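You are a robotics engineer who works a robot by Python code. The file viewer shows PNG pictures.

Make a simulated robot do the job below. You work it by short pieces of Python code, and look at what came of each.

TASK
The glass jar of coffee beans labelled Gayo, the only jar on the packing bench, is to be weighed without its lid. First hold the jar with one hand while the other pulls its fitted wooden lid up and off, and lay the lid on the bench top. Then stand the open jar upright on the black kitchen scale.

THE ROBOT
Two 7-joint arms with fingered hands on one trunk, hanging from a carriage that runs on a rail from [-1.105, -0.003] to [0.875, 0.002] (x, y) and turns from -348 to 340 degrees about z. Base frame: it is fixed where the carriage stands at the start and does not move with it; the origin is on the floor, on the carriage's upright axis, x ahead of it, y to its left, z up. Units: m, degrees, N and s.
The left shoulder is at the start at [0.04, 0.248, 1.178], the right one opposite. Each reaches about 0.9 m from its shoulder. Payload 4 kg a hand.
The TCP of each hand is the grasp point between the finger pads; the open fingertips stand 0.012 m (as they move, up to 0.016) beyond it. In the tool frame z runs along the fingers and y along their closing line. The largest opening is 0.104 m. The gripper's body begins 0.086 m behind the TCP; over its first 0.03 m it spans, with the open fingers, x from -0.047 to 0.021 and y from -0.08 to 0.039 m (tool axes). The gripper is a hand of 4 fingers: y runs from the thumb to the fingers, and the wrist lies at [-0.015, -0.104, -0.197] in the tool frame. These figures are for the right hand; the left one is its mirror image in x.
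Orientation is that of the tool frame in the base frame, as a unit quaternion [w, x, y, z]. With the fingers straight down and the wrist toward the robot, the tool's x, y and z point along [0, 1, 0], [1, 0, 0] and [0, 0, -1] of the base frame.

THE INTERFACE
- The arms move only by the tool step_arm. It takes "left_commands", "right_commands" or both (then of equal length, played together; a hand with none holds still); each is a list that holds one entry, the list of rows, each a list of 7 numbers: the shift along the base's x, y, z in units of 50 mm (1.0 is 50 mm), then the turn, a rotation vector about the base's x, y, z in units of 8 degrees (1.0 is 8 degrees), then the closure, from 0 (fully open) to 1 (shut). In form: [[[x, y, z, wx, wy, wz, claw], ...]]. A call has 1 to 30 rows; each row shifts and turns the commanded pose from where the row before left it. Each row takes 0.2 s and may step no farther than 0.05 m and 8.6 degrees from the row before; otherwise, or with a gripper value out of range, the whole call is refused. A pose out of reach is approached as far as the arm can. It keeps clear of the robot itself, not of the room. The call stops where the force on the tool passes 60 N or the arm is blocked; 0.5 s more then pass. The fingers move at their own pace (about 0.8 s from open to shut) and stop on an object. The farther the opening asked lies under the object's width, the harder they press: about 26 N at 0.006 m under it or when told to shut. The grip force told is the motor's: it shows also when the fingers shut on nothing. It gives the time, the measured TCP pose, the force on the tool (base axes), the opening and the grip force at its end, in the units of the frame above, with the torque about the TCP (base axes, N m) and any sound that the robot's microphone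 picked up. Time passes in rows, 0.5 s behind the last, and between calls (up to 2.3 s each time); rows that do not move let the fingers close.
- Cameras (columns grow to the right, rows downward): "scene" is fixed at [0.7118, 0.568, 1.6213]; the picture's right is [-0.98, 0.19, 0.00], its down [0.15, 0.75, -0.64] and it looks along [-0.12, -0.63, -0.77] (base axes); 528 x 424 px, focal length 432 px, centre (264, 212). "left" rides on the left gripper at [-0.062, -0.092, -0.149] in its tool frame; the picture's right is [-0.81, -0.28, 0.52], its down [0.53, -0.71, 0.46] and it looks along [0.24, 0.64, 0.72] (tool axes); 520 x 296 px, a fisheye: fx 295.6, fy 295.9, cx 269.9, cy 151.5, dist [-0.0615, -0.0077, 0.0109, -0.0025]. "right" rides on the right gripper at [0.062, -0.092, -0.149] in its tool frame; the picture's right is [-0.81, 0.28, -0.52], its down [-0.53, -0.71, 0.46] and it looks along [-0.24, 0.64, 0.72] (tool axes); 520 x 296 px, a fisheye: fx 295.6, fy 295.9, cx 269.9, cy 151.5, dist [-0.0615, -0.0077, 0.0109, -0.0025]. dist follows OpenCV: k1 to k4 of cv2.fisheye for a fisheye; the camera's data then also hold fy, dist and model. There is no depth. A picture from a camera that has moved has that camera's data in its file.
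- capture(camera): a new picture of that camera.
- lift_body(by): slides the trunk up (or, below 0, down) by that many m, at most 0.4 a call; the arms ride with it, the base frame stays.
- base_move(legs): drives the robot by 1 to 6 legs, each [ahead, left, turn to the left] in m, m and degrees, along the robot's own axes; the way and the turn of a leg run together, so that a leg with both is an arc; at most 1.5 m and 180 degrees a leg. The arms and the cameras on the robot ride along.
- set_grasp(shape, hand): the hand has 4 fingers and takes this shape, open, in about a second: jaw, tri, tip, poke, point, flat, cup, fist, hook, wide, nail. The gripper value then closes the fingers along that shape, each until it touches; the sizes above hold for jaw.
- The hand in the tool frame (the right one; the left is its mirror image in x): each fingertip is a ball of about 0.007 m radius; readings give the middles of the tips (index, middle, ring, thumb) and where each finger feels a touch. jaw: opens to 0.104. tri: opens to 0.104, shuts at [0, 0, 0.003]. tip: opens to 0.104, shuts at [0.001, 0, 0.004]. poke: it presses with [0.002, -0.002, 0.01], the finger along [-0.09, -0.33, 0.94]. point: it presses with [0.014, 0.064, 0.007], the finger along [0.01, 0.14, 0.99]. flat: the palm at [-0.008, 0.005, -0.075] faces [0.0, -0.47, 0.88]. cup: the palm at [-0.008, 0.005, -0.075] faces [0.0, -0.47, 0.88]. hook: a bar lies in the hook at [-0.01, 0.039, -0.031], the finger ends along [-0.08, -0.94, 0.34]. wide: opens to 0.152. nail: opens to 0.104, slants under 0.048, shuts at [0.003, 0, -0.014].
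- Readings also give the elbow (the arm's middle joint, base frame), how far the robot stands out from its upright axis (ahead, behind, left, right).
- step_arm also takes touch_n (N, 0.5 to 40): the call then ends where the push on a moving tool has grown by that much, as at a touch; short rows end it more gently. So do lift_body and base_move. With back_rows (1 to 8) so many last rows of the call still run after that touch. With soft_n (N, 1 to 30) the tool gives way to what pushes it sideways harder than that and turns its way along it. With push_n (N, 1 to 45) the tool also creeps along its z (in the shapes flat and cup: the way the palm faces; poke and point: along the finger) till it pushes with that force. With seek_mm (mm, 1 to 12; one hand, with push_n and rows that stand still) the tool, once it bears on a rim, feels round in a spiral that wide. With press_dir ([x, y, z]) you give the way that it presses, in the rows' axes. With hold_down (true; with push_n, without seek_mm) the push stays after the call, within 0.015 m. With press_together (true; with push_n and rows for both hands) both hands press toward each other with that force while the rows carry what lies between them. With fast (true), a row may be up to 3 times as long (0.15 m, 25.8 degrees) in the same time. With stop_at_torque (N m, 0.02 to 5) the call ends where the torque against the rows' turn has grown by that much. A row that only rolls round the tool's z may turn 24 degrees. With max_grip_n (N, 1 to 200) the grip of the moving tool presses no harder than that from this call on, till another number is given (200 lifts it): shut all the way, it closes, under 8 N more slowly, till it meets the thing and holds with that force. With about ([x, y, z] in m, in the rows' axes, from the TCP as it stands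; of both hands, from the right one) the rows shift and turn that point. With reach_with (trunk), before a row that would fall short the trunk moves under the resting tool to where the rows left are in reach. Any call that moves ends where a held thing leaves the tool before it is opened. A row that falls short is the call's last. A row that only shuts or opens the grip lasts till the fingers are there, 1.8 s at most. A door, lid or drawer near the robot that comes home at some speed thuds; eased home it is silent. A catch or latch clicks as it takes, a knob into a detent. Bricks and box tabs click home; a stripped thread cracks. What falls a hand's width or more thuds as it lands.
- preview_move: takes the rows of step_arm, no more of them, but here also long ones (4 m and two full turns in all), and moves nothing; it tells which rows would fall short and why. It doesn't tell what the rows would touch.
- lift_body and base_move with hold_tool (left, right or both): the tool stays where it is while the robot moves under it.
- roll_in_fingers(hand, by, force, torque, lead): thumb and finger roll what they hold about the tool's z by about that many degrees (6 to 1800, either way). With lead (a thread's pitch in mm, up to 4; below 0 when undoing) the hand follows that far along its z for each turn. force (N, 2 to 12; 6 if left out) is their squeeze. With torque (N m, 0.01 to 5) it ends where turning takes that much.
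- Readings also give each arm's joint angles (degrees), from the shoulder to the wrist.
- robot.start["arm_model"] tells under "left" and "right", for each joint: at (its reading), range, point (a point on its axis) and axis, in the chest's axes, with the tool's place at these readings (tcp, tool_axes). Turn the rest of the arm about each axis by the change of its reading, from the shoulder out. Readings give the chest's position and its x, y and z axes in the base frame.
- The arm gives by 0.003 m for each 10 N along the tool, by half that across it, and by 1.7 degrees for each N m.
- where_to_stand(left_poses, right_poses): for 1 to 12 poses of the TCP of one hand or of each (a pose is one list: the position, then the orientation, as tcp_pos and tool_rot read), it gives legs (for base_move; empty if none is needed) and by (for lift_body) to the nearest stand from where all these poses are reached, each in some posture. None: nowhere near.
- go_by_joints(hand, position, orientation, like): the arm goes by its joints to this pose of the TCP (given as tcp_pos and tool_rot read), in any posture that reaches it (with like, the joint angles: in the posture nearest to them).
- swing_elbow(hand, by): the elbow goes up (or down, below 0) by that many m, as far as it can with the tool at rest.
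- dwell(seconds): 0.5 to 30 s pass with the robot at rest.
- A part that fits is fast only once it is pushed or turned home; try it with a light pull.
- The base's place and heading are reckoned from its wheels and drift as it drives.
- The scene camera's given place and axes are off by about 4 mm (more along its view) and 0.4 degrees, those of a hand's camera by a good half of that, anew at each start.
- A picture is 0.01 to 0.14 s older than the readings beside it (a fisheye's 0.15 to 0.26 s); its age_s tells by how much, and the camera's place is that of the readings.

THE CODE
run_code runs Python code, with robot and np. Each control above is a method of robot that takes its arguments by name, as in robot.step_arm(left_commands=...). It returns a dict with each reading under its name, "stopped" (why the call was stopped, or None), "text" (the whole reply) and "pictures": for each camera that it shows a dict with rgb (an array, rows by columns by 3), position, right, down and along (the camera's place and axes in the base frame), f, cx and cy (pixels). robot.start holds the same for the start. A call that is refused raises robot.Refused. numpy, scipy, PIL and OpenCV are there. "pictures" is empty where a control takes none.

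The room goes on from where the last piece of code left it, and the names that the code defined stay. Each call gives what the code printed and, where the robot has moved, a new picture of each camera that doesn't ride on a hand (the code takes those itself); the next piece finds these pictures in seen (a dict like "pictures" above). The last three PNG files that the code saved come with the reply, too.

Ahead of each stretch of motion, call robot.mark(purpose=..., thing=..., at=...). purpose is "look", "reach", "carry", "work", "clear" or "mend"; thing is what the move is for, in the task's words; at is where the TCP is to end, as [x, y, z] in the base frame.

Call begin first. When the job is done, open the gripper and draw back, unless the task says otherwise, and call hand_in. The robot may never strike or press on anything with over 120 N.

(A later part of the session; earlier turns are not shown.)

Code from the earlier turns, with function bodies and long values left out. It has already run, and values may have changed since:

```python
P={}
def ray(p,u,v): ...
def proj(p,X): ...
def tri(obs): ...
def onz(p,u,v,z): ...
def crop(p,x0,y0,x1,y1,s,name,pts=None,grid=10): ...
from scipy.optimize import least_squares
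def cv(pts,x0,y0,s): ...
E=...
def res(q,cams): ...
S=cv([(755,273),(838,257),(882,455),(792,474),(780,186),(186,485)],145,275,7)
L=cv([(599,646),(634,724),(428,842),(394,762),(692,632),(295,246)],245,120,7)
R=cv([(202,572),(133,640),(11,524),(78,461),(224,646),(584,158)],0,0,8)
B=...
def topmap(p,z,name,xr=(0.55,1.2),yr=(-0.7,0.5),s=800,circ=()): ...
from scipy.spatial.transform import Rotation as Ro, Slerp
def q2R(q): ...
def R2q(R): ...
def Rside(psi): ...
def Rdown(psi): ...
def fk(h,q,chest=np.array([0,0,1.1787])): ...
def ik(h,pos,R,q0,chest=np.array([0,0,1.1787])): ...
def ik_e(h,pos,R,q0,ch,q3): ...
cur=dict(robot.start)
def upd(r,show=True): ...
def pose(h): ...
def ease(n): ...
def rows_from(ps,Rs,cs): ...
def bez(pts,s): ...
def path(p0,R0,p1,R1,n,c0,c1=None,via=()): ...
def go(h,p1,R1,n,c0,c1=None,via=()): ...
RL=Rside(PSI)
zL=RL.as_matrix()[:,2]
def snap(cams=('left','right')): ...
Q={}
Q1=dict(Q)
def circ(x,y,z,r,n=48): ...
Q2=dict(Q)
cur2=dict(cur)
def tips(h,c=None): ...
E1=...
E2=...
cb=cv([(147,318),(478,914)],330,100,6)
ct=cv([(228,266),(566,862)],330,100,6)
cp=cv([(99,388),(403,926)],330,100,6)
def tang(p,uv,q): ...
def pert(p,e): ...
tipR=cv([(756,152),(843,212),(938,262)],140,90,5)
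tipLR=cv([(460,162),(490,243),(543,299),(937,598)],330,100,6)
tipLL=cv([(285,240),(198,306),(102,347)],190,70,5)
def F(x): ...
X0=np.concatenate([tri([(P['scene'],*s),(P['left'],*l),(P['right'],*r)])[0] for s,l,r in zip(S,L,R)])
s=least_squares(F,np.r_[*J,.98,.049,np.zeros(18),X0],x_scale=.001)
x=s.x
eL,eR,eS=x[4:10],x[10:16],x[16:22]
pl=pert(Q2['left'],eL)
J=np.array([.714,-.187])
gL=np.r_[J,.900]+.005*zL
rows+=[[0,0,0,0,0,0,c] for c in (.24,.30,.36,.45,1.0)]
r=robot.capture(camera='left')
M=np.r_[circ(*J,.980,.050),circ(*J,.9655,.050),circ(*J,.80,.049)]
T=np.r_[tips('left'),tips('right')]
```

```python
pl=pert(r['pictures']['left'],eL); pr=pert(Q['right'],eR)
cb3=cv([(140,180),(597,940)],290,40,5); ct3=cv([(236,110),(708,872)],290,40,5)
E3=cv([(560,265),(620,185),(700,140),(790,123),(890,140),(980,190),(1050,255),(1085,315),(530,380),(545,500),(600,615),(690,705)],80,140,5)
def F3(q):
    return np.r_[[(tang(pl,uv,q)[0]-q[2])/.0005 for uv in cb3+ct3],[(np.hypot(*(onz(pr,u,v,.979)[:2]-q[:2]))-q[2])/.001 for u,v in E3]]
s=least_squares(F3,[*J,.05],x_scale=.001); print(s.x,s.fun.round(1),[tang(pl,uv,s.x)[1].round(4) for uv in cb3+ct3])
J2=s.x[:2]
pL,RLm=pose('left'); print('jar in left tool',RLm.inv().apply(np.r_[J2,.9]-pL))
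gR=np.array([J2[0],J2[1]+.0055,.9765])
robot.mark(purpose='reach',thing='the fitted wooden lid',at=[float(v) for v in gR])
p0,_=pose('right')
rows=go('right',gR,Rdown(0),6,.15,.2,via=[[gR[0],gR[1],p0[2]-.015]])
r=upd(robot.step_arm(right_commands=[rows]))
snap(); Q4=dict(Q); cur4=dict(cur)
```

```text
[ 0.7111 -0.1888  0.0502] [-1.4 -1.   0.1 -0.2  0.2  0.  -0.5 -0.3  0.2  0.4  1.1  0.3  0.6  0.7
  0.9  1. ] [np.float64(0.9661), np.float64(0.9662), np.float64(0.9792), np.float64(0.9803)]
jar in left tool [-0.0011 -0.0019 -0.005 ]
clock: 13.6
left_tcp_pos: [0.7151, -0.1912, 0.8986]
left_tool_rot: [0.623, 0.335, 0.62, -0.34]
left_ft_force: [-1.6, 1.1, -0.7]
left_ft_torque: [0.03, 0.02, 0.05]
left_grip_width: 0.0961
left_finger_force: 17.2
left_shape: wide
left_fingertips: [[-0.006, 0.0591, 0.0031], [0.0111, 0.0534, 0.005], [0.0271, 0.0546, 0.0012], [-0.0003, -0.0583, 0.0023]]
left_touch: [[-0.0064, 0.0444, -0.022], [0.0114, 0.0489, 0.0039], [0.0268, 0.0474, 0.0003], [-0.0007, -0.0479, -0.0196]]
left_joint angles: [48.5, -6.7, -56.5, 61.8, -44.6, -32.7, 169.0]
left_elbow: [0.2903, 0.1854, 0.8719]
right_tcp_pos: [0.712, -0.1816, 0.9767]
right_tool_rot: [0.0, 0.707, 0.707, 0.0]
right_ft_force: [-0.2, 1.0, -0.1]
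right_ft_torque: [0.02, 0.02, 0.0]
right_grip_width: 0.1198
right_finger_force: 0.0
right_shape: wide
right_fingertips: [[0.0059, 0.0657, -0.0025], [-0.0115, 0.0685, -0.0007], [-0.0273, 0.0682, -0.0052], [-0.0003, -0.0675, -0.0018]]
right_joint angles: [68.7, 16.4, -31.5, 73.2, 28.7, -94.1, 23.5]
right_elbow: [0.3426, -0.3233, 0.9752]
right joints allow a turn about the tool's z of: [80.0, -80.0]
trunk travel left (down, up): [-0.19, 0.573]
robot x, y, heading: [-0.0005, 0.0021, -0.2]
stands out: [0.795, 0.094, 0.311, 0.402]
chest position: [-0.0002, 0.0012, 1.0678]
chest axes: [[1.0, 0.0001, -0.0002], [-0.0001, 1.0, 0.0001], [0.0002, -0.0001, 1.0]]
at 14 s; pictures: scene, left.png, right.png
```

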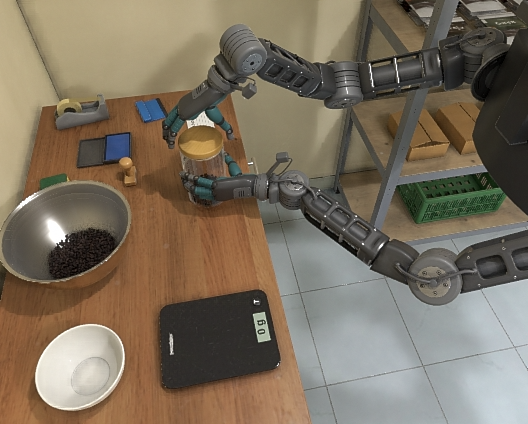

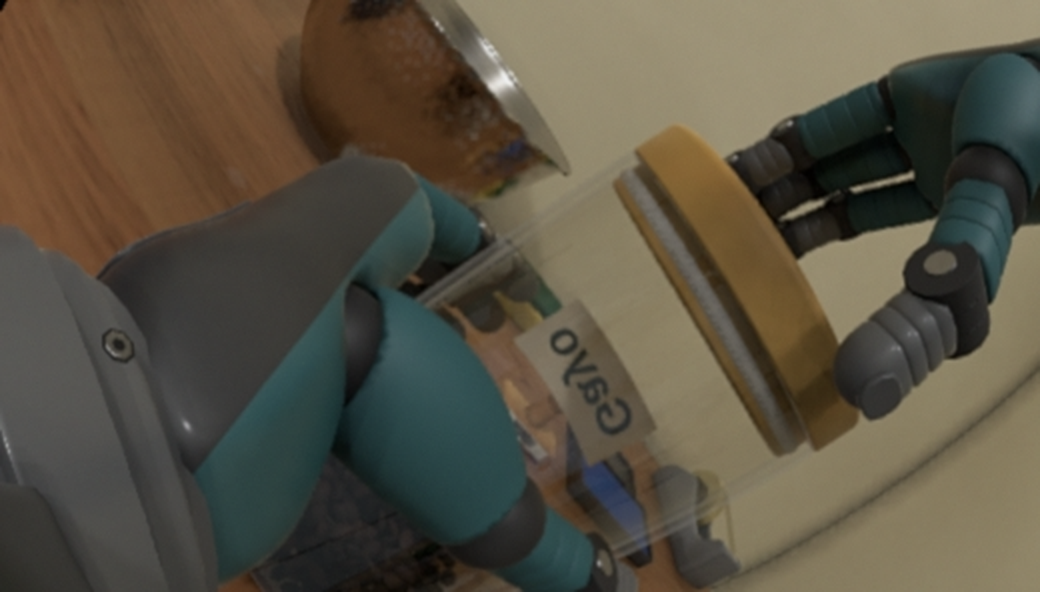

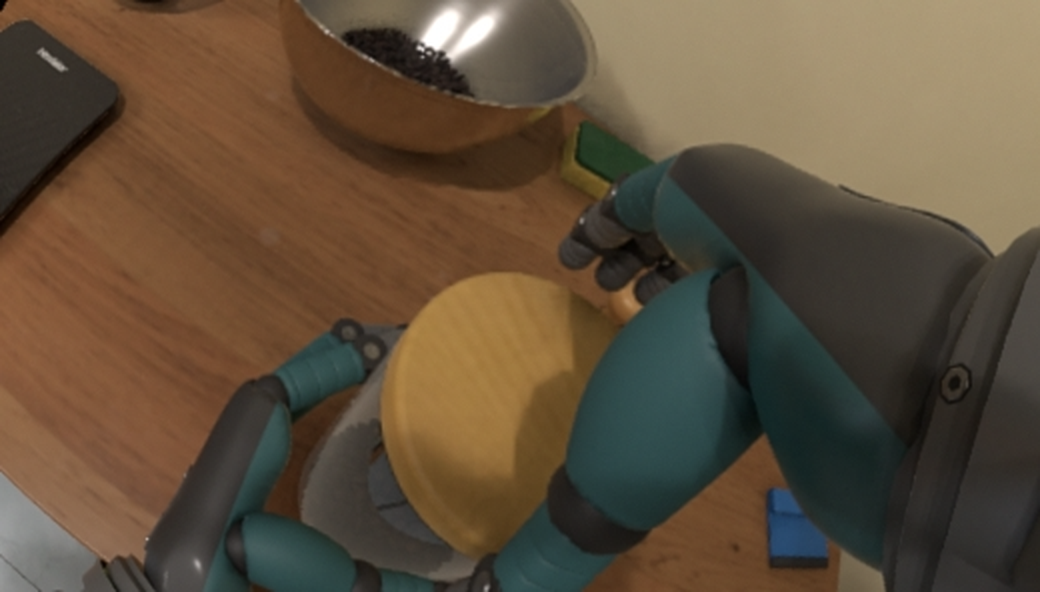

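```python
robot.mark(purpose='reach',thing='the fitted wooden lid',at=[.7115,-.1825,.9755])
rows=[[-.0005/.05,-.0008/.05,-.001/.05,0,0,0,.27]]+[[0,0,0,0,0,0,c] for c in (.33,.40,1.0,1.0,1.0,1.0)]
r=upd(robot.step_arm(right_commands=[rows]))
snap(); Q5=dict(Q); cur5=dict(cur)
```

```text
clock: 15.8
left_tcp_pos: [0.7156, -0.1907, 0.8987]
left_tool_rot: [0.624, 0.334, 0.619, -0.34]
left_ft_force: [-0.3, 2.1, 0.5]
left_mean force: [-0.77, 1.26, 0.04]
left_ft_torque: [-0.07, 0.03, 0.1]
left_grip_width: 0.095
left_finger_force: 26.2
left_shape: wide
left_fingertips: [[-0.0057, 0.0592, 0.0028], [0.0113, 0.0516, 0.0052], [0.0266, 0.0534, 0.0009], [0.0005, -0.0576, 0.0018]]
left_touch: [[-0.0071, 0.0442, -0.022], [0.0113, 0.0469, 0.0039], [0.0265, 0.0473, 0.0], [-0.0001, -0.0485, -0.0188]]
left_joint angles: [48.5, -6.7, -56.5, 61.8, -44.8, -32.6, 169.2]
left_elbow: [0.2922, 0.187, 0.8686]
right_tcp_pos: [0.7119, -0.184, 0.9776]
right_tool_rot: [-0.002, 0.708, 0.706, -0.002]
right_ft_force: [-0.3, -0.7, 2.2]
right_mean force: [0.48, 0.14, 2.48]
right_ft_torque: [0.0, 0.17, -0.07]
right_grip_width: 0.0965
right_finger_force: 25.7
right_shape: wide
right_fingertips: [[0.0062, 0.055, 0.0037], [-0.0112, 0.0553, 0.0042], [-0.0286, 0.0506, 0.0012], [0.0001, -0.0538, 0.0027]]
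right_touch: [[0.0061, 0.051, -0.0025], [-0.0097, 0.05, 0.0039], [-0.0253, 0.0475, 0.0013], [-0.0004, -0.048, -0.0018]]
right_joint angles: [68.7, 16.5, -31.4, 73.1, 28.8, -94.4, 23.5]
right_elbow: [0.3426, -0.3233, 0.9752]
right joints allow a turn about the tool's z of: [80.0, -80.0]
trunk travel left (down, up): [-0.19, 0.573]
robot x, y, heading: [-0.0005, 0.0021, -0.2]
stands out: [0.787, 0.094, 0.311, 0.402]
chest position: [0.0002, 0.0013, 1.0678]
chest axes: [[1.0, 0.0, 0.0002], [0.0, 1.0, 0.0002], [-0.0002, -0.0002, 1.0]]
at 16 s; pictures: scene, left.png, right.png
```

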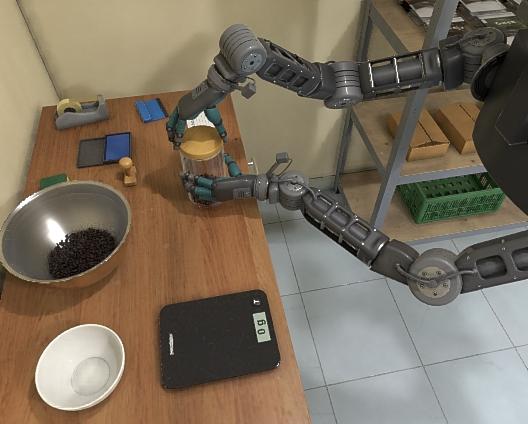

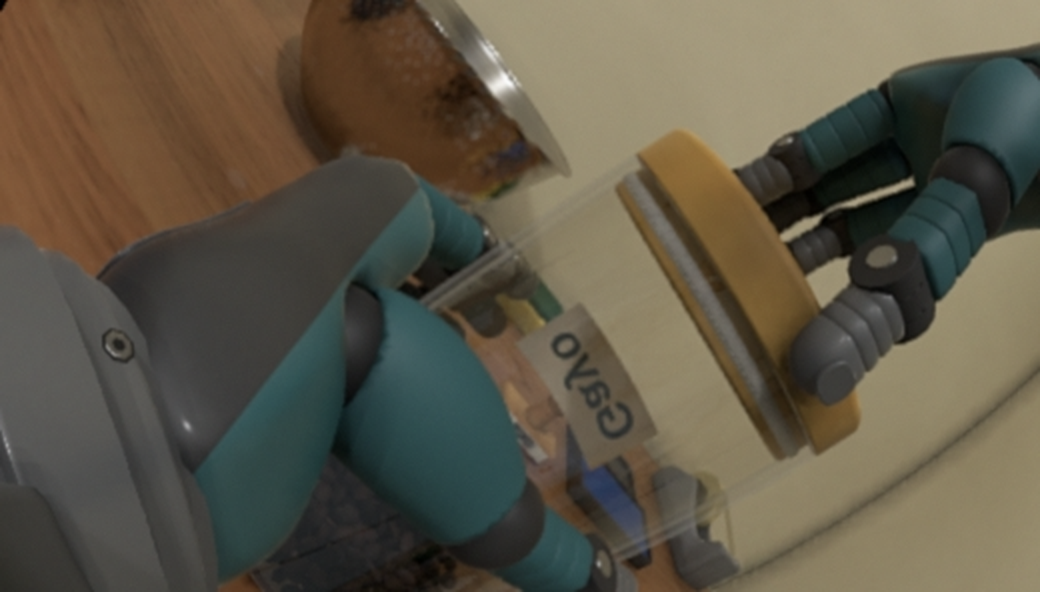

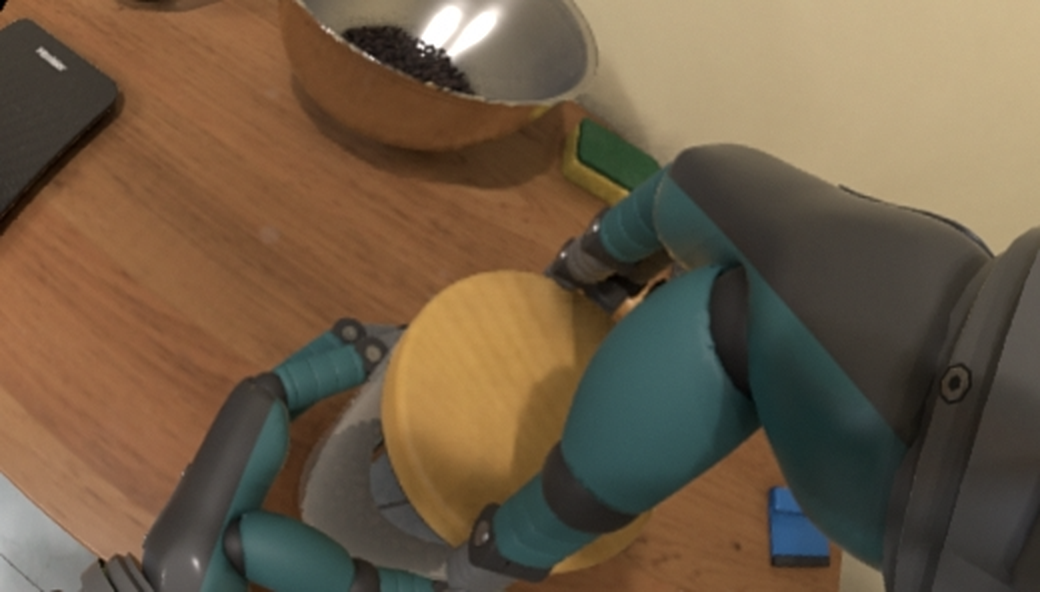

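```python
p0,_=pose('right')
robot.mark(purpose='work',thing='pull the wooden lid up and off the jar',at=[float(p0[0]),float(p0[1]),float(p0[2]+.038)])
rows=[[0,0,d/50,0,0,0,1.0] for d in [1.5]*2+[2]*9+[3,4,5,5]]
r=upd(robot.step_arm(right_commands=[rows]))
snap(); Q6=dict(Q); cur6=dict(cur)
```

```text
clock: 19.3
left_tcp_pos: [0.7152, -0.1911, 0.8988]
left_tool_rot: [0.623, 0.336, 0.62, -0.34]
left_ft_force: [0.0, -0.2, 1.2]
left_ft_torque: [-0.01, -0.03, 0.01]
left_grip_width: 0.0922
left_finger_force: 25.8
left_shape: wide
left_fingertips: [[-0.0047, 0.0565, 0.003], [0.0113, 0.0531, 0.0046], [0.0266, 0.0534, 0.0009], [0.0005, -0.0576, 0.0018]]
left_touch: [[-0.0068, 0.0463, -0.0185], [0.0107, 0.0479, 0.0044], [0.0275, 0.0478, 0.0001], [-0.0007, -0.0483, -0.0194]]
left_joint angles: [48.5, -6.6, -56.5, 61.8, -44.5, -32.6, 169.0]
left_elbow: [0.2905, 0.185, 0.8693]
right_tcp_pos: [0.7111, -0.1834, 1.0148]
right_tool_rot: [-0.001, 0.707, 0.707, -0.001]
right_ft_force: [0.1, 0.3, -1.1]
right_ft_torque: [0.03, 0.0, -0.03]
right_grip_width: 0.0962
right_finger_force: 26.2
right_shape: wide
right_fingertips: [[0.0075, 0.055, 0.004], [-0.0112, 0.0553, 0.0042], [-0.0286, 0.0506, 0.0012], [-0.0001, -0.0527, 0.0035]]
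right_touch: [[0.0055, 0.049, -0.0022], [-0.0099, 0.0496, 0.0036], [-0.0254, 0.0479, 0.0016], [-0.0006, -0.0481, -0.0017]]
right_joint angles: [73.0, 15.3, -30.8, 70.8, 29.3, -96.7, 22.5]
right_elbow: [0.3524, -0.321, 0.9975]
right joints allow a turn about the tool's z of: [80.0, -70.0]
trunk travel left (down, up): [-0.19, 0.573]
robot x, y, heading: [-0.0005, 0.0021, -0.2]
stands out: [0.786, 0.094, 0.311, 0.396]
chest position: [0.0, 0.0013, 1.0678]
chest axes: [[1.0, 0.0, 0.0], [0.0, 1.0, 0.0001], [0.0, -0.0001, 1.0]]
heard: pop
at 19 s; pictures: scene, left.png, right.png
```

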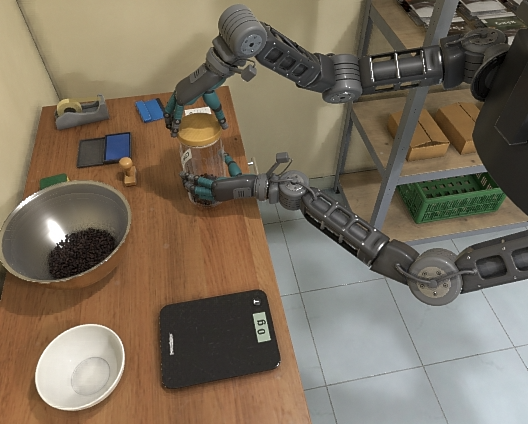

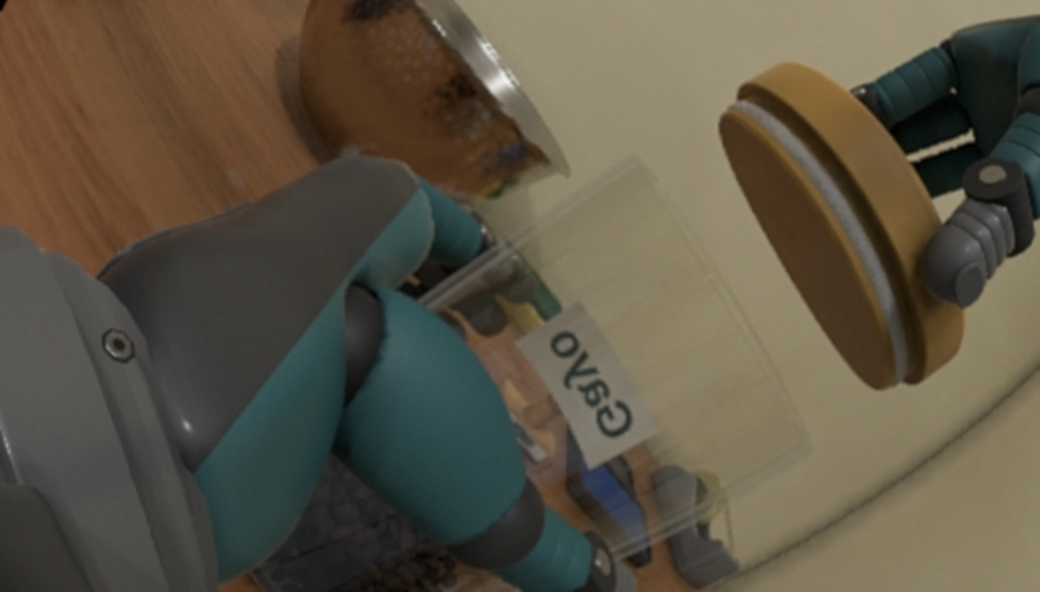

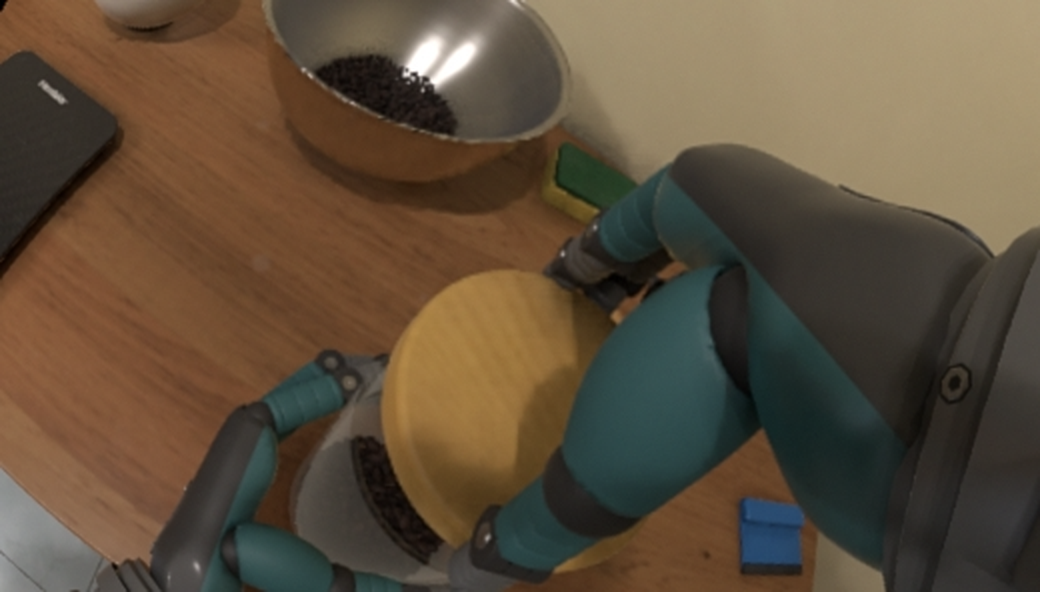

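```python
print('paper',onz(pert(P['left'],eL),517,41,.80))
tg=np.array([.712,-.330,.8225])
p0,R0=pose('right')
via=[[.711,-.30,1.03],[.712,-.345,1.03],[.712,-.33,.96]]
for s_ in np.linspace(0,1,11): print(bez([p0,*via,tg+[0,0,.012]],s_).round(3),end=' ')
rows=go('right',tg+[0,0,.012],Rdown(0),14,1.0,via=via)
pv=robot.preview_move(right_commands=[rows]); print(pv['text'])
assert 'every row is in reach' in pv['text']
robot.mark(purpose='carry',thing='the wooden lid, to the bench top',at=[float(v) for v in tg])
r=upd(robot.step_arm(right_commands=[rows]),False); print(r['stopped'],r['right_tcp_pos'],r['right_ft_force'])
if not r['stopped']:
    r=upd(robot.step_arm(right_commands=[[[0,0,-.002/.05,0,0,0,1.0]]*9],touch_n=2.5))
snap()
```

```text
paper [ 0.7441 -0.4191  0.8   ]
[ 0.711 -0.183  1.015] [ 0.711 -0.226  1.02 ] [ 0.711 -0.26   1.022] [ 0.711 -0.286  1.019] [ 0.712 -0.306  1.012] [ 0.712 -0.319  0.999] [ 0.712 -0.327  0.98 ] [ 0.712 -0.331  0.954] [ 0.712 -0.331  0.921] [ 0.712 -0.331  0.881] [ 0.712 -0.33   0.834] every row is in reach
right fingertips at the last pose, as now bent (base frame): [[0.767, -0.323, 0.83], [0.767, -0.341, 0.83], [0.763, -0.358, 0.833], [0.659, -0.33, 0.831]]
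None [0.7121, -0.3315, 0.8334] [0.1, 1.0, -0.5]
clock: 24.7
left_tcp_pos: [0.7154, -0.191, 0.8988]
left_tool_rot: [0.622, 0.335, 0.62, -0.34]
left_ft_force: [0.2, 1.3, 0.5]
left_ft_torque: [-0.05, 0.05, 0.0]
left_grip_width: 0.0923
left_finger_force: 25.4
left_shape: wide
left_fingertips: [[-0.0056, 0.055, 0.004], [0.0113, 0.0531, 0.0046], [0.0266, 0.0534, 0.0009], [0.0005, -0.0576, 0.0018]]
left_touch: [[-0.0068, 0.0455, -0.0176], [0.0113, 0.0466, 0.0048], [0.0264, 0.0472, 0.0], [-0.0009, -0.0473, -0.0197]]
left_joint angles: [48.6, -6.6, -56.5, 61.9, -44.3, -32.6, 168.9]
left_elbow: [0.2903, 0.183, 0.8685]
right_tcp_pos: [0.7128, -0.3302, 0.8221]
right_tool_rot: [-0.001, 0.707, 0.707, -0.002]
right_ft_force: [-0.2, 0.5, 0.6]
right_ft_torque: [-0.07, 0.03, 0.03]
right_grip_width: 0.0951
right_finger_force: 26.2
right_shape: wide
right_fingertips: [[0.0065, 0.0542, 0.0041], [-0.0113, 0.0543, 0.0033], [-0.027, 0.0501, 0.0009], [-0.0001, -0.0536, 0.0025]]
right_touch: [[0.0062, 0.0492, -0.002], [-0.0103, 0.0497, 0.0041], [-0.0236, 0.0465, 0.0009], [-0.0004, -0.0488, -0.002]]
right_joint angles: [50.3, 29.7, -24.4, 73.6, 33.2, -76.8, 12.0]
right_elbow: [0.2765, -0.3994, 0.904]
right joints allow a turn about the tool's z of: [100.0, -70.0]
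trunk travel left (down, up): [-0.19, 0.573]
robot x, y, heading: [-0.0005, 0.0021, -0.2]
stands out: [0.787, 0.094, 0.311, 0.475]
chest position: [-0.0002, 0.0011, 1.0677]
chest axes: [[1.0, 0.0, 0.0001], [0.0, 1.0, 0.0001], [-0.0001, -0.0001, 1.0]]
stopped in row 7 (right hand): the force on the tool changed by as much as was asked; the commanded pose now lies on the row's line, as far along as the tool got
at 25 s; pictures: scene, left.png, right.png
```

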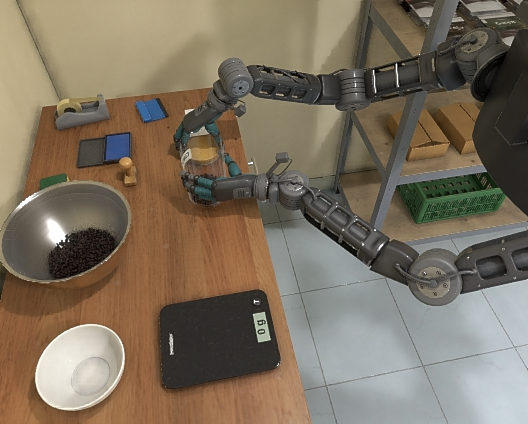

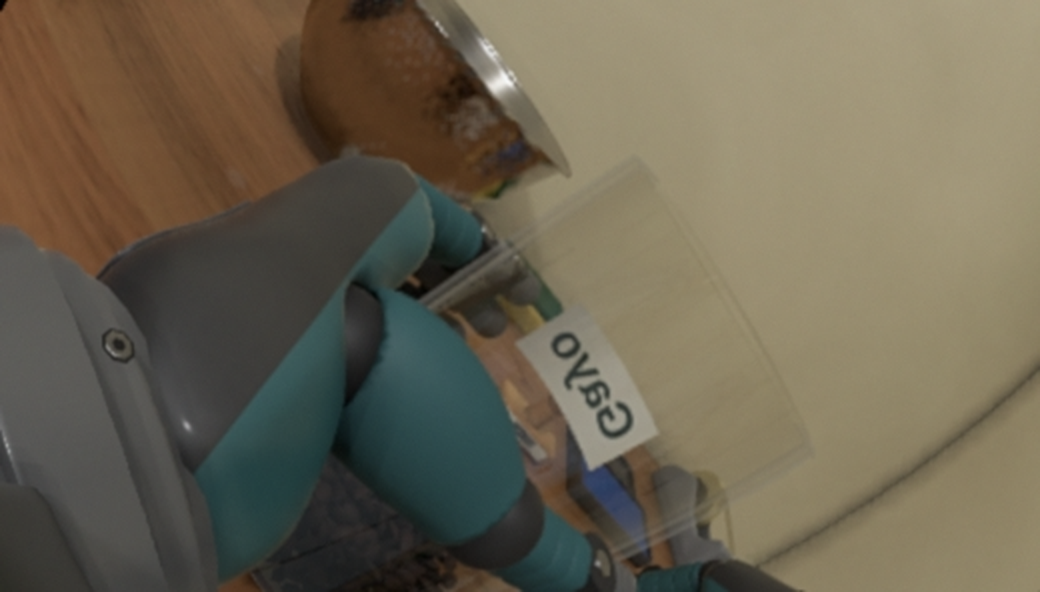

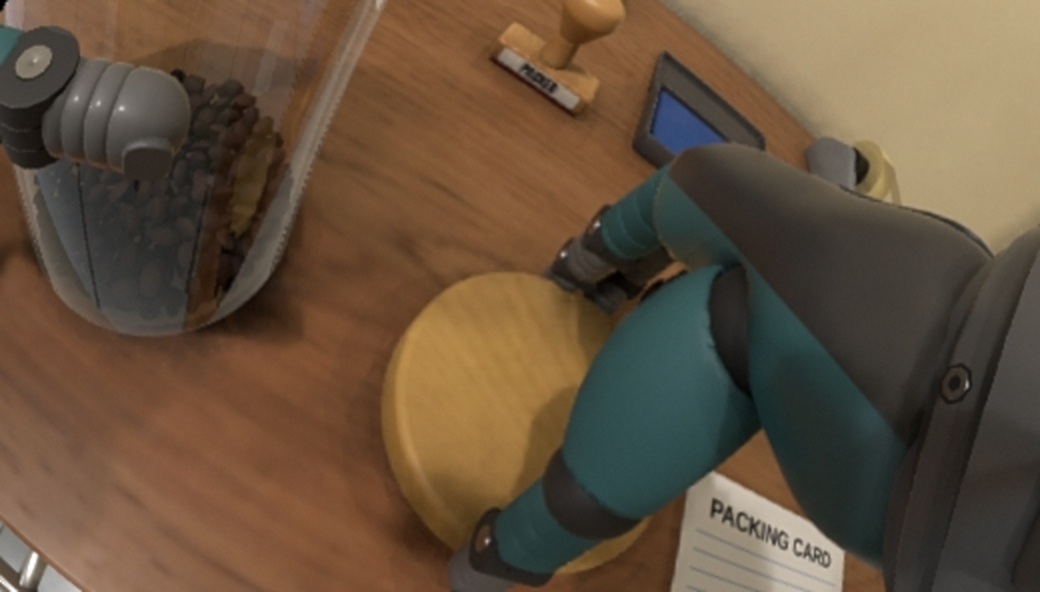

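```python
p0,R0=pose('right'); tg=np.array([.67,-.335,.96])
robot.mark(purpose='clear',thing='the wooden lid',at=[float(v) for v in tg])
rows=[[0,0,0,0,0,0,c] for c in (.33,.22,.15)]+go('right',tg,Rdown(0),8,.15,.15,via=[[p0[0],p0[1],.89],[p0[0],p0[1],.93]])
r=upd(robot.step_arm(right_commands=[rows]))
snap()
```

```text
clock: 28.6
left_tcp_pos: [0.7154, -0.191, 0.8988]
left_tool_rot: [0.622, 0.335, 0.62, -0.34]
left_ft_force: [-0.6, 1.2, 1.3]
left_ft_torque: [-0.02, 0.04, -0.01]
left_grip_width: 0.0923
left_finger_force: 26.1
left_shape: wide
left_fingertips: [[-0.0059, 0.0563, 0.0025], [0.0113, 0.0531, 0.0046], [0.0266, 0.0534, 0.0009], [0.0005, -0.0576, 0.0018]]
left_touch: [[-0.0072, 0.0445, -0.0191], [0.0111, 0.0478, 0.0046], [0.0269, 0.0482, -0.0003], [-0.0004, -0.0472, -0.0188]]
left_joint angles: [48.6, -6.6, -56.5, 61.9, -44.3, -32.6, 168.8]
left_elbow: [0.2903, 0.183, 0.8685]
right_tcp_pos: [0.67, -0.3359, 0.9621]
right_tool_rot: [0.002, 0.707, 0.708, 0.002]
right_ft_force: [0.3, -0.4, 0.9]
right_ft_torque: [-0.02, 0.02, 0.01]
right_grip_width: 0.1293
right_finger_force: 0.0
right_shape: wide
right_fingertips: [[0.006, 0.0706, -0.005], [-0.0111, 0.0722, -0.0035], [-0.0276, 0.0721, -0.0075], [-0.0006, -0.072, -0.0057]]
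right_joint angles: [58.0, 33.3, -20.5, 84.7, 37.3, -94.5, 14.0]
right_elbow: [0.2896, -0.4183, 0.9455]
right joints allow a turn about the tool's z of: [60.0, -90.0]
trunk travel left (down, up): [-0.19, 0.573]
robot x, y, heading: [-0.0005, 0.0021, -0.2]
stands out: [0.775, 0.094, 0.311, 0.493]
chest position: [-0.0003, 0.0012, 1.0677]
chest axes: [[1.0, 0.0, 0.0], [0.0, 1.0, 0.0002], [0.0, -0.0002, 1.0]]
at 29 s; pictures: scene, left.png, right.png
```

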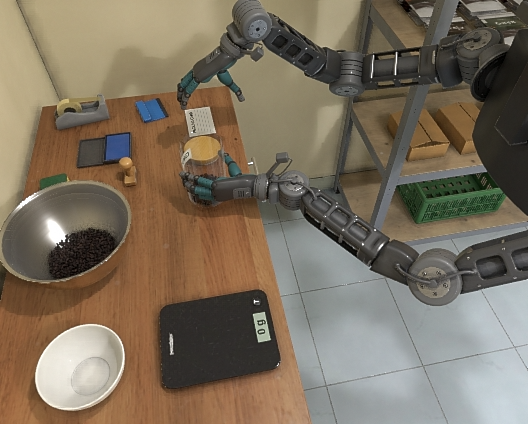

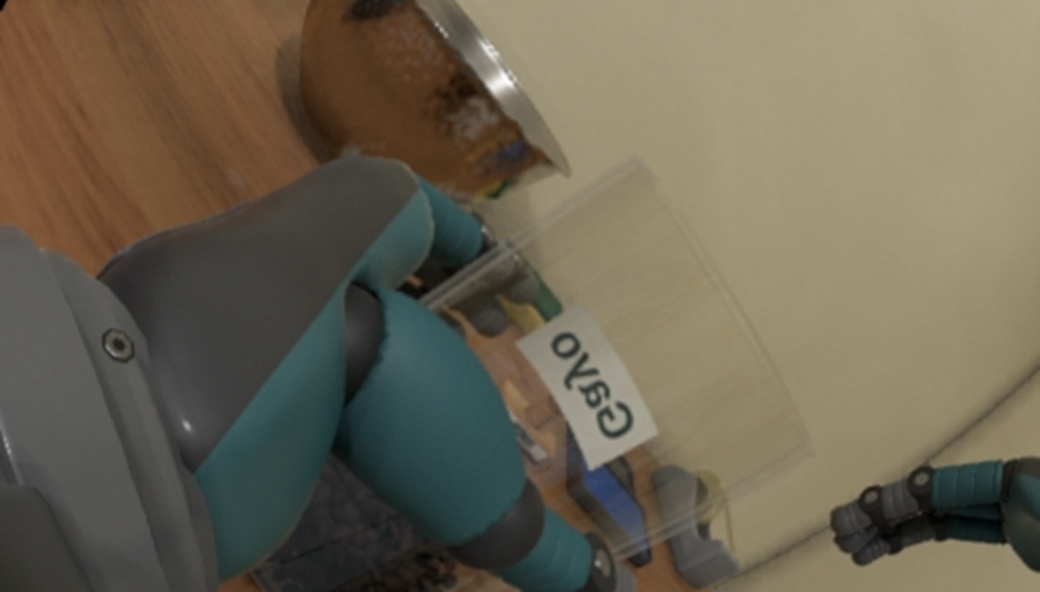

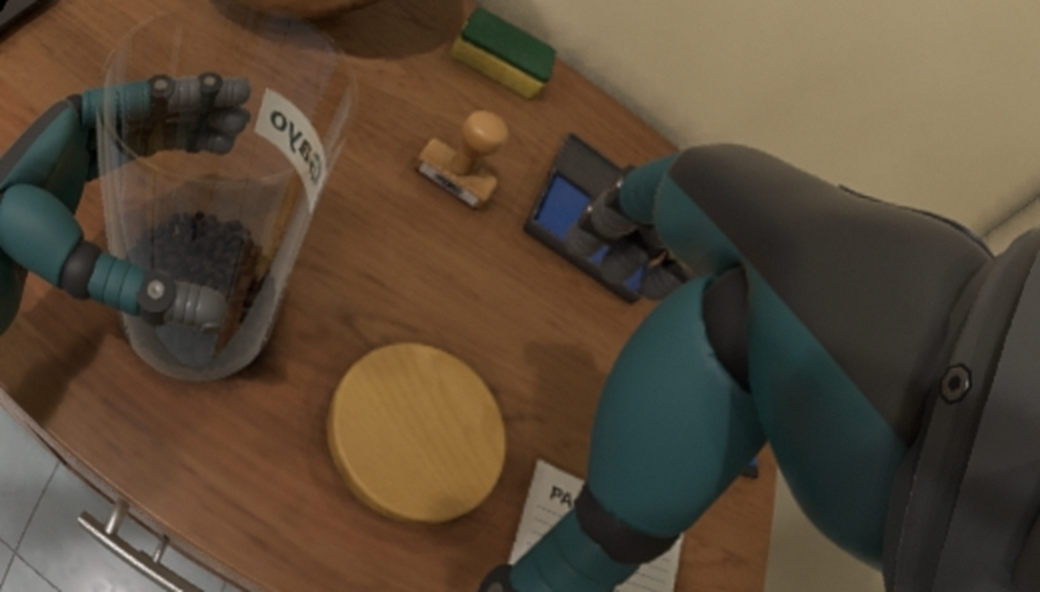

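```python
sc=pert(P['scene'],eS)
C=np.array([onz(sc,u,v,.815) for u,v in cv([(105,255),(150,210),(790,100),(860,150),(950,600),(890,660),(190,797),(120,750)],145,275,7)]);print(C.round(3))
SC=np.array([.750,.204])
pL,RLm=pose('left'); off=RLm.inv().apply(np.r_[.7115,-.1888,pL[2]]-pL); print(off)
DPSI=22
RS=Ro.from_rotvec([0,0,np.radians(DPSI)])*RLm
tS=np.r_[SC,pL[2]+.015]-RS.apply(off); print(tS)
via=[pL+[0,0,.075],[.715,-.12,.96],[tS[0],tS[1]-.03,.96],tS+[0,0,.06]]
rowsC=go('left',tS+[0,0,.012],RS,22,1.0,via=via)
print(np.array([bez([pL,*via,tS+[0,0,.012]],s_) for s_ in ease(22)]).round(3))
print(robot.preview_move(left_commands=[rowsC])['text'])
```

```text
[[0.849 0.13  0.815]
 [0.836 0.118 0.815]
 [0.644 0.118 0.815]
 [0.627 0.139 0.815]
 [0.63  0.276 0.815]
 [0.649 0.289 0.815]
 [0.834 0.289 0.815]
 [0.851 0.273 0.815]]
[-0.     -0.0021 -0.004 ]
[0.7544 0.2034 0.9138]
[[ 0.715 -0.191  0.899]
 [ 0.715 -0.191  0.906]
 [ 0.715 -0.189  0.915]
 [ 0.716 -0.186  0.924]
 [ 0.716 -0.179  0.933]
 [ 0.717 -0.167  0.941]
 [ 0.718 -0.15   0.947]
 [ 0.72  -0.126  0.953]
 [ 0.723 -0.096  0.956]
 [ 0.726 -0.061  0.959]
 [ 0.73  -0.022  0.96 ]
 [ 0.735  0.019  0.961]
 [ 0.739  0.059  0.962]
 [ 0.743  0.096  0.961]
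 [ 0.747  0.128  0.96 ]
 [ 0.75   0.154  0.958]
 [ 0.752  0.174  0.955]
 [ 0.753  0.187  0.952]
 [ 0.754  0.196  0.947]
 [ 0.754  0.2    0.942]
 [ 0.754  0.203  0.936]
 [ 0.754  0.203  0.93 ]
 [ 0.754  0.203  0.926]]
every row is in reach
left fingertips at the last pose, as now bent (base frame): [[0.789, 0.248, 0.932], [0.789, 0.245, 0.915], [0.786, 0.247, 0.899], [0.724, 0.156, 0.927]]
at 29 s; pictures: scene
```

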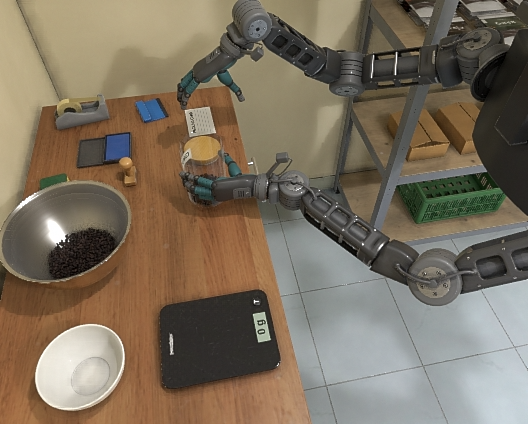

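```python
print('beige thing',[onz(P['left'],u,v,.80).round(2) for u,v in ((162,262),(160,243),(140,273),(176,265))])
SC=np.array([.744,.204])
tS=np.r_[SC,pL[2]+.015]-RS.apply(off)
via=[pL+[0,0,.075],[.715,-.12,.96],[tS[0],tS[1]-.03,.96],tS+[0,0,.06]]
rowsC=go('left',tS+[0,0,.012],RS,22,1.0,via=via)
robot.mark(purpose='carry',thing='the open jar, onto the black kitchen scale',at=[float(v) for v in tS])
r=upd(robot.step_arm(left_commands=[rowsC]))
snap(); Q7=dict(Q)
```

```text
beige thing [array([0.76, 0.64, 0.8 ]), array([0.82, 0.63, 0.8 ]), array([0.76, 0.74, 0.8 ]), array([0.73, 0.58, 0.8 ])]
clock: 33.4
left_tcp_pos: [0.7488, 0.2051, 0.9268]
left_tool_rot: [0.675, 0.211, 0.674, -0.215]
left_ft_force: [-0.1, 0.3, -4.2]
left_ft_torque: [0.02, -0.03, 0.04]
left_grip_width: 0.091
left_finger_force: 25.7
left_shape: wide
left_fingertips: [[-0.0051, 0.0509, 0.004], [0.0116, 0.0508, 0.0049], [0.0282, 0.0519, 0.0006], [0.0007, -0.0571, 0.0022]]
left_touch: [[-0.0053, 0.0468, -0.0048], [0.0126, 0.0466, 0.0055], [0.0276, 0.0458, 0.0011], [0.0008, -0.0501, -0.0114]]
left_joint angles: [31.6, 26.7, -29.4, 92.5, -24.7, -34.8, 148.4]
left_elbow: [0.2145, 0.3795, 0.8284]
right_tcp_pos: [0.6702, -0.3352, 0.9616]
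right_tool_rot: [0.002, 0.707, 0.707, 0.002]
right_ft_force: [0.1, 0.3, 1.5]
right_ft_torque: [0.0, 0.01, -0.01]
right_grip_width: 0.1293
right_finger_force: 0.0
right_shape: wide
right_fingertips: [[0.006, 0.0706, -0.005], [-0.0111, 0.0722, -0.0035], [-0.0276, 0.0721, -0.0075], [-0.0006, -0.072, -0.0057]]
right_joint angles: [58.3, 33.2, -20.5, 84.4, 37.3, -94.5, 13.9]
right_elbow: [0.2916, -0.4205, 0.9433]
left joints allow a turn about the tool's z of: [20.0, -200.0]
trunk travel left (down, up): [-0.19, 0.573]
robot x, y, heading: [-0.0005, 0.0021, -0.2]
stands out: [0.792, 0.094, 0.46, 0.493]
chest position: [-0.0002, 0.0002, 1.0665]
chest axes: [[1.0, 0.0, -0.0004], [0.0, 1.0, -0.0002], [0.0004, 0.0002, 1.0]]
at 33 s; pictures: scene, left.png, right.png
```

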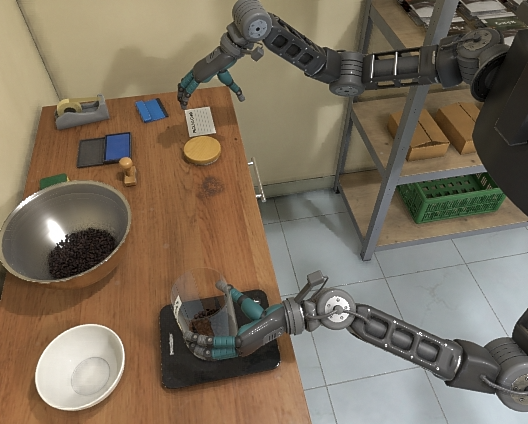

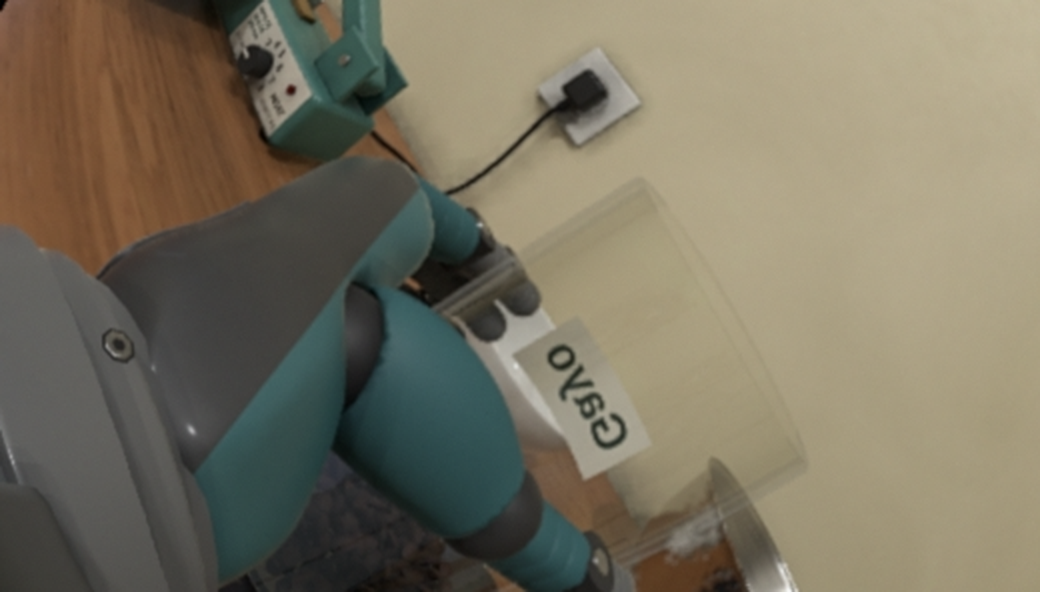

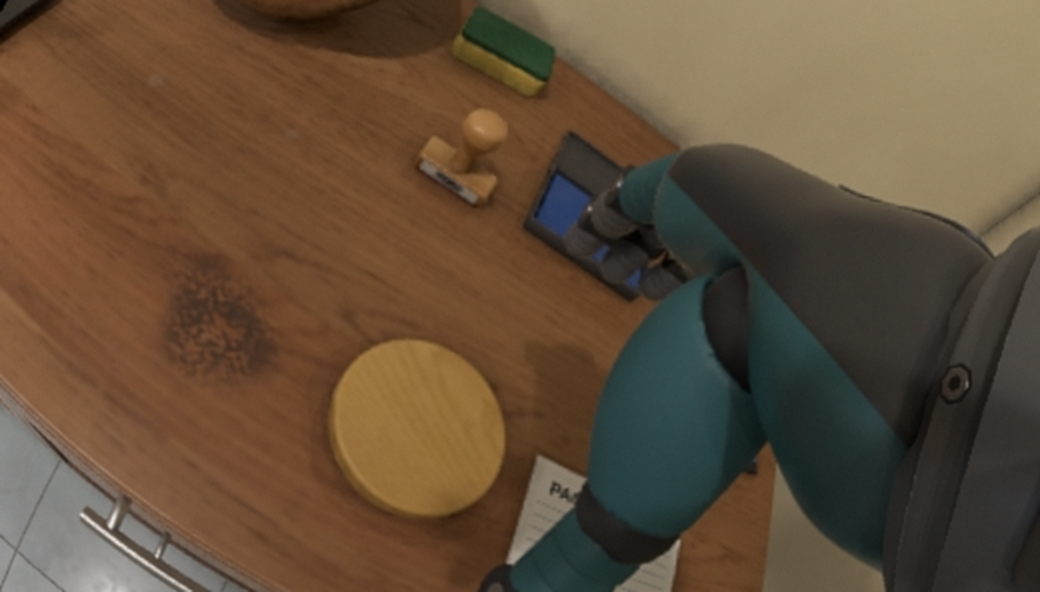

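```python
pL,RLm=pose('left'); c=pL+RLm.apply([0,-.003,.001])
M=np.r_[circ(c[0],c[1],.9268+.065,.049),circ(c[0],c[1],.9268-.101,.049),circ(c[0],c[1],.9268+.02,.049)]
crop(pert(Q['left'],eL),200,70,420,296,5,'a.png',pts=M)
crop(pert(seen['scene'],eS),150,255,300,395,7,'b.png',pts=M)
crop(Q['right'],60,110,160,210,8,'c.png')
```

```text
at 33 s; pictures: a.png, b.png, c.png
```

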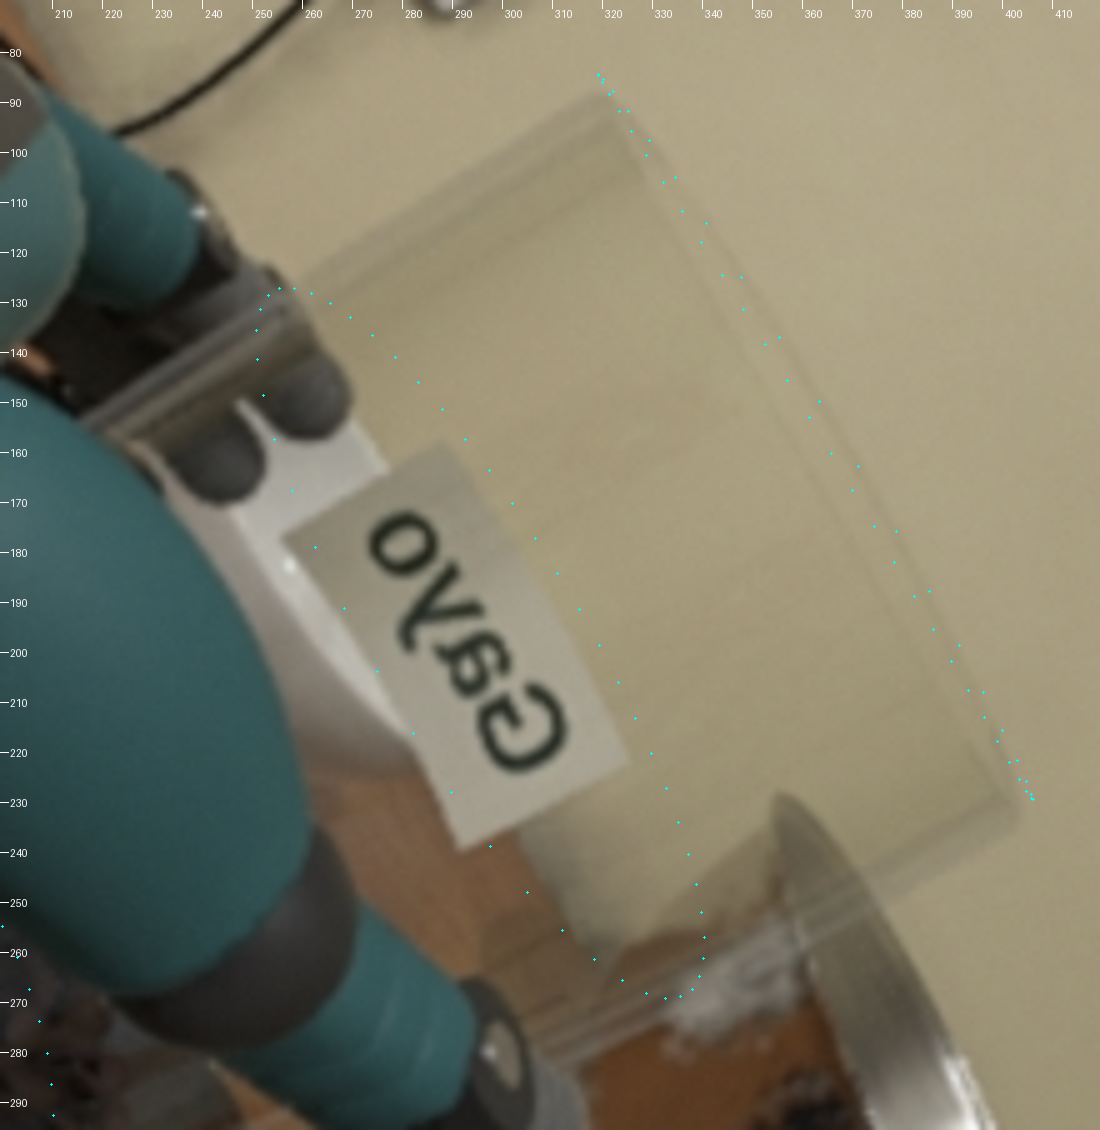

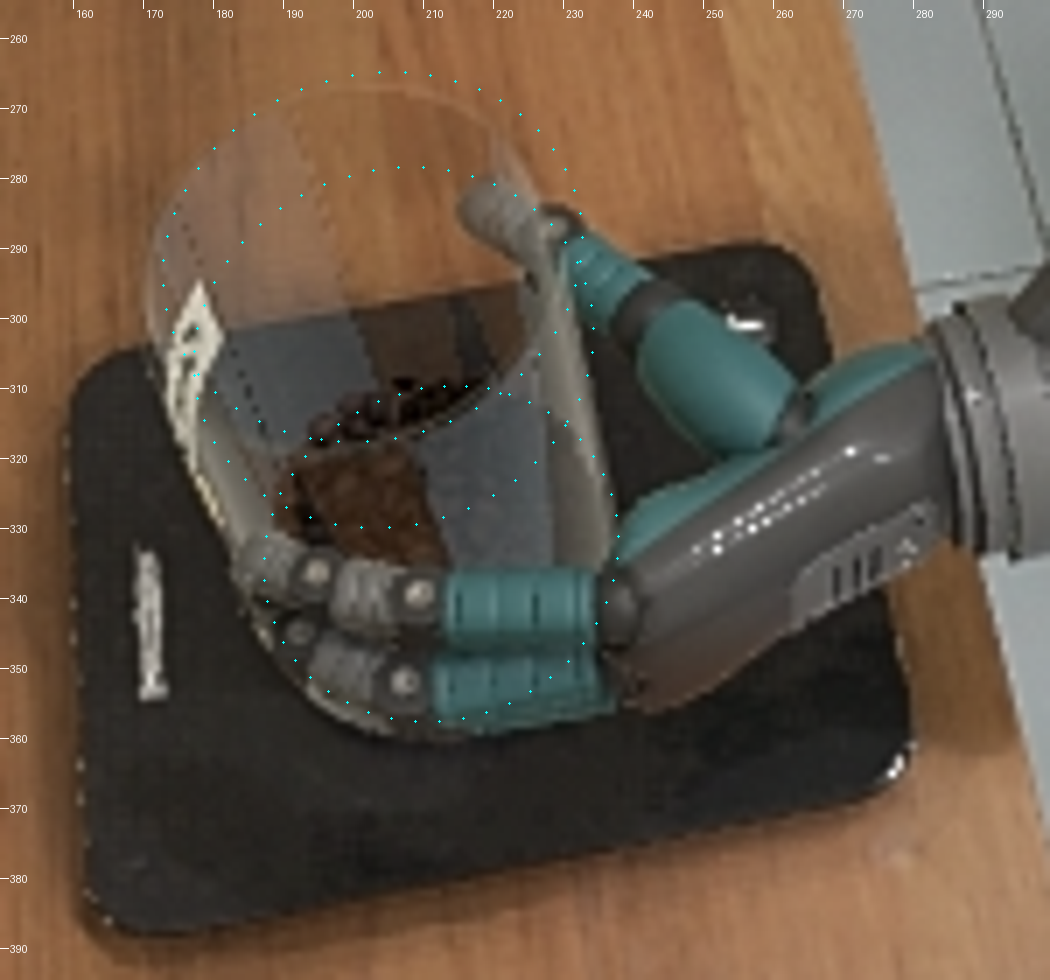

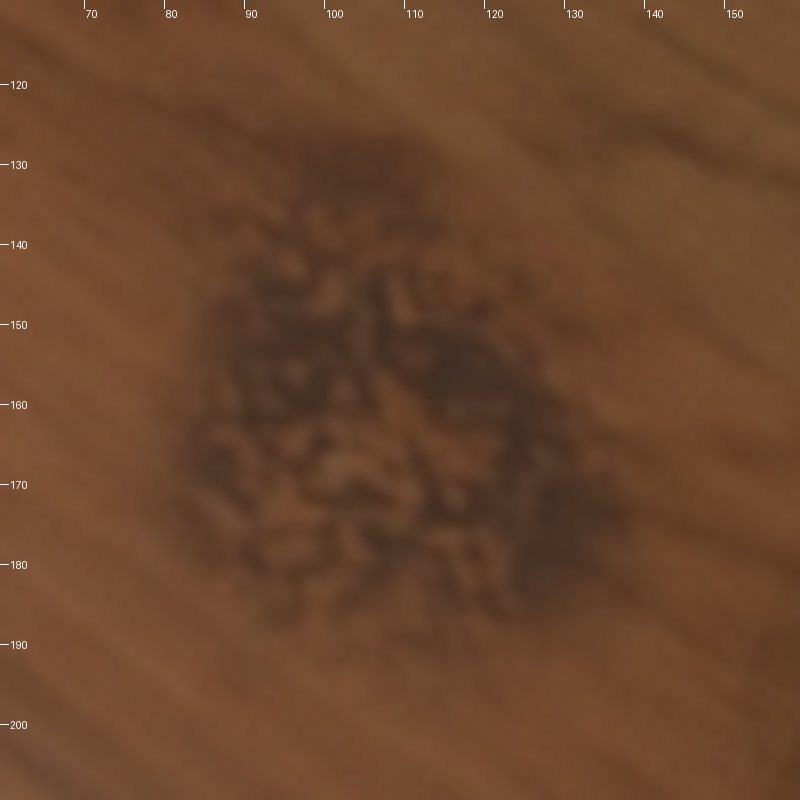

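```python
r=upd(robot.step_arm(left_commands=[[[0,0,-.002/.05,0,0,0,1.0]]*10],touch_n=4.5))
snap(('left',))
crop(seen['scene'],150,255,300,395,7,'b.png',grid=0)
```

```text
clock: 35.0
left_tcp_pos: [0.7472, 0.2038, 0.9192]
left_tool_rot: [0.675, 0.213, 0.673, -0.215]
left_ft_force: [-1.3, 0.8, -1.5]
left_ft_torque: [0.04, -0.05, 0.04]
left_grip_width: 0.091
left_finger_force: 26.2
left_shape: wide
left_fingertips: [[-0.0051, 0.0509, 0.004], [0.0107, 0.0507, 0.0059], [0.0282, 0.0519, 0.0006], [0.0007, -0.0571, 0.0022]]
left_touch: [[-0.006, 0.047, -0.0053], [0.0111, 0.0467, 0.0052], [0.028, 0.0471, 0.0008], [0.0004, -0.0498, -0.011]]
left_joint angles: [30.8, 26.0, -28.8, 92.1, -25.9, -34.0, 148.7]
left_elbow: [0.2129, 0.3789, 0.8265]
right_tcp_pos: [0.6704, -0.335, 0.9615]
right_tool_rot: [0.002, 0.707, 0.707, 0.002]
right_ft_force: [0.2, -0.7, -0.2]
right_ft_torque: [0.01, 0.01, 0.0]
right_grip_width: 0.1293
right_finger_force: 0.1
right_shape: wide
right_fingertips: [[0.006, 0.0706, -0.005], [-0.0111, 0.0722, -0.0035], [-0.0276, 0.0721, -0.0075], [-0.0006, -0.072, -0.0057]]
right_joint angles: [58.2, 33.2, -20.5, 84.4, 37.3, -94.5, 13.9]
right_elbow: [0.2916, -0.4205, 0.9433]
left joints allow a turn about the tool's z of: [20.0, -200.0]
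trunk travel left (down, up): [-0.189, 0.574]
robot x, y, heading: [-0.0005, 0.0021, -0.2]
stands out: [0.792, 0.094, 0.456, 0.493]
chest position: [-0.0001, 0.0004, 1.0664]
chest axes: [[1.0, 0.0, -0.0002], [0.0, 1.0, 0.0], [0.0002, 0.0, 1.0]]
stopped in row 6 (left hand): the force on the tool changed by as much as was asked; the commanded pose now lies on the row's line, as far along as the tool got
at 35 s; pictures: scene, left.png, b.png
```

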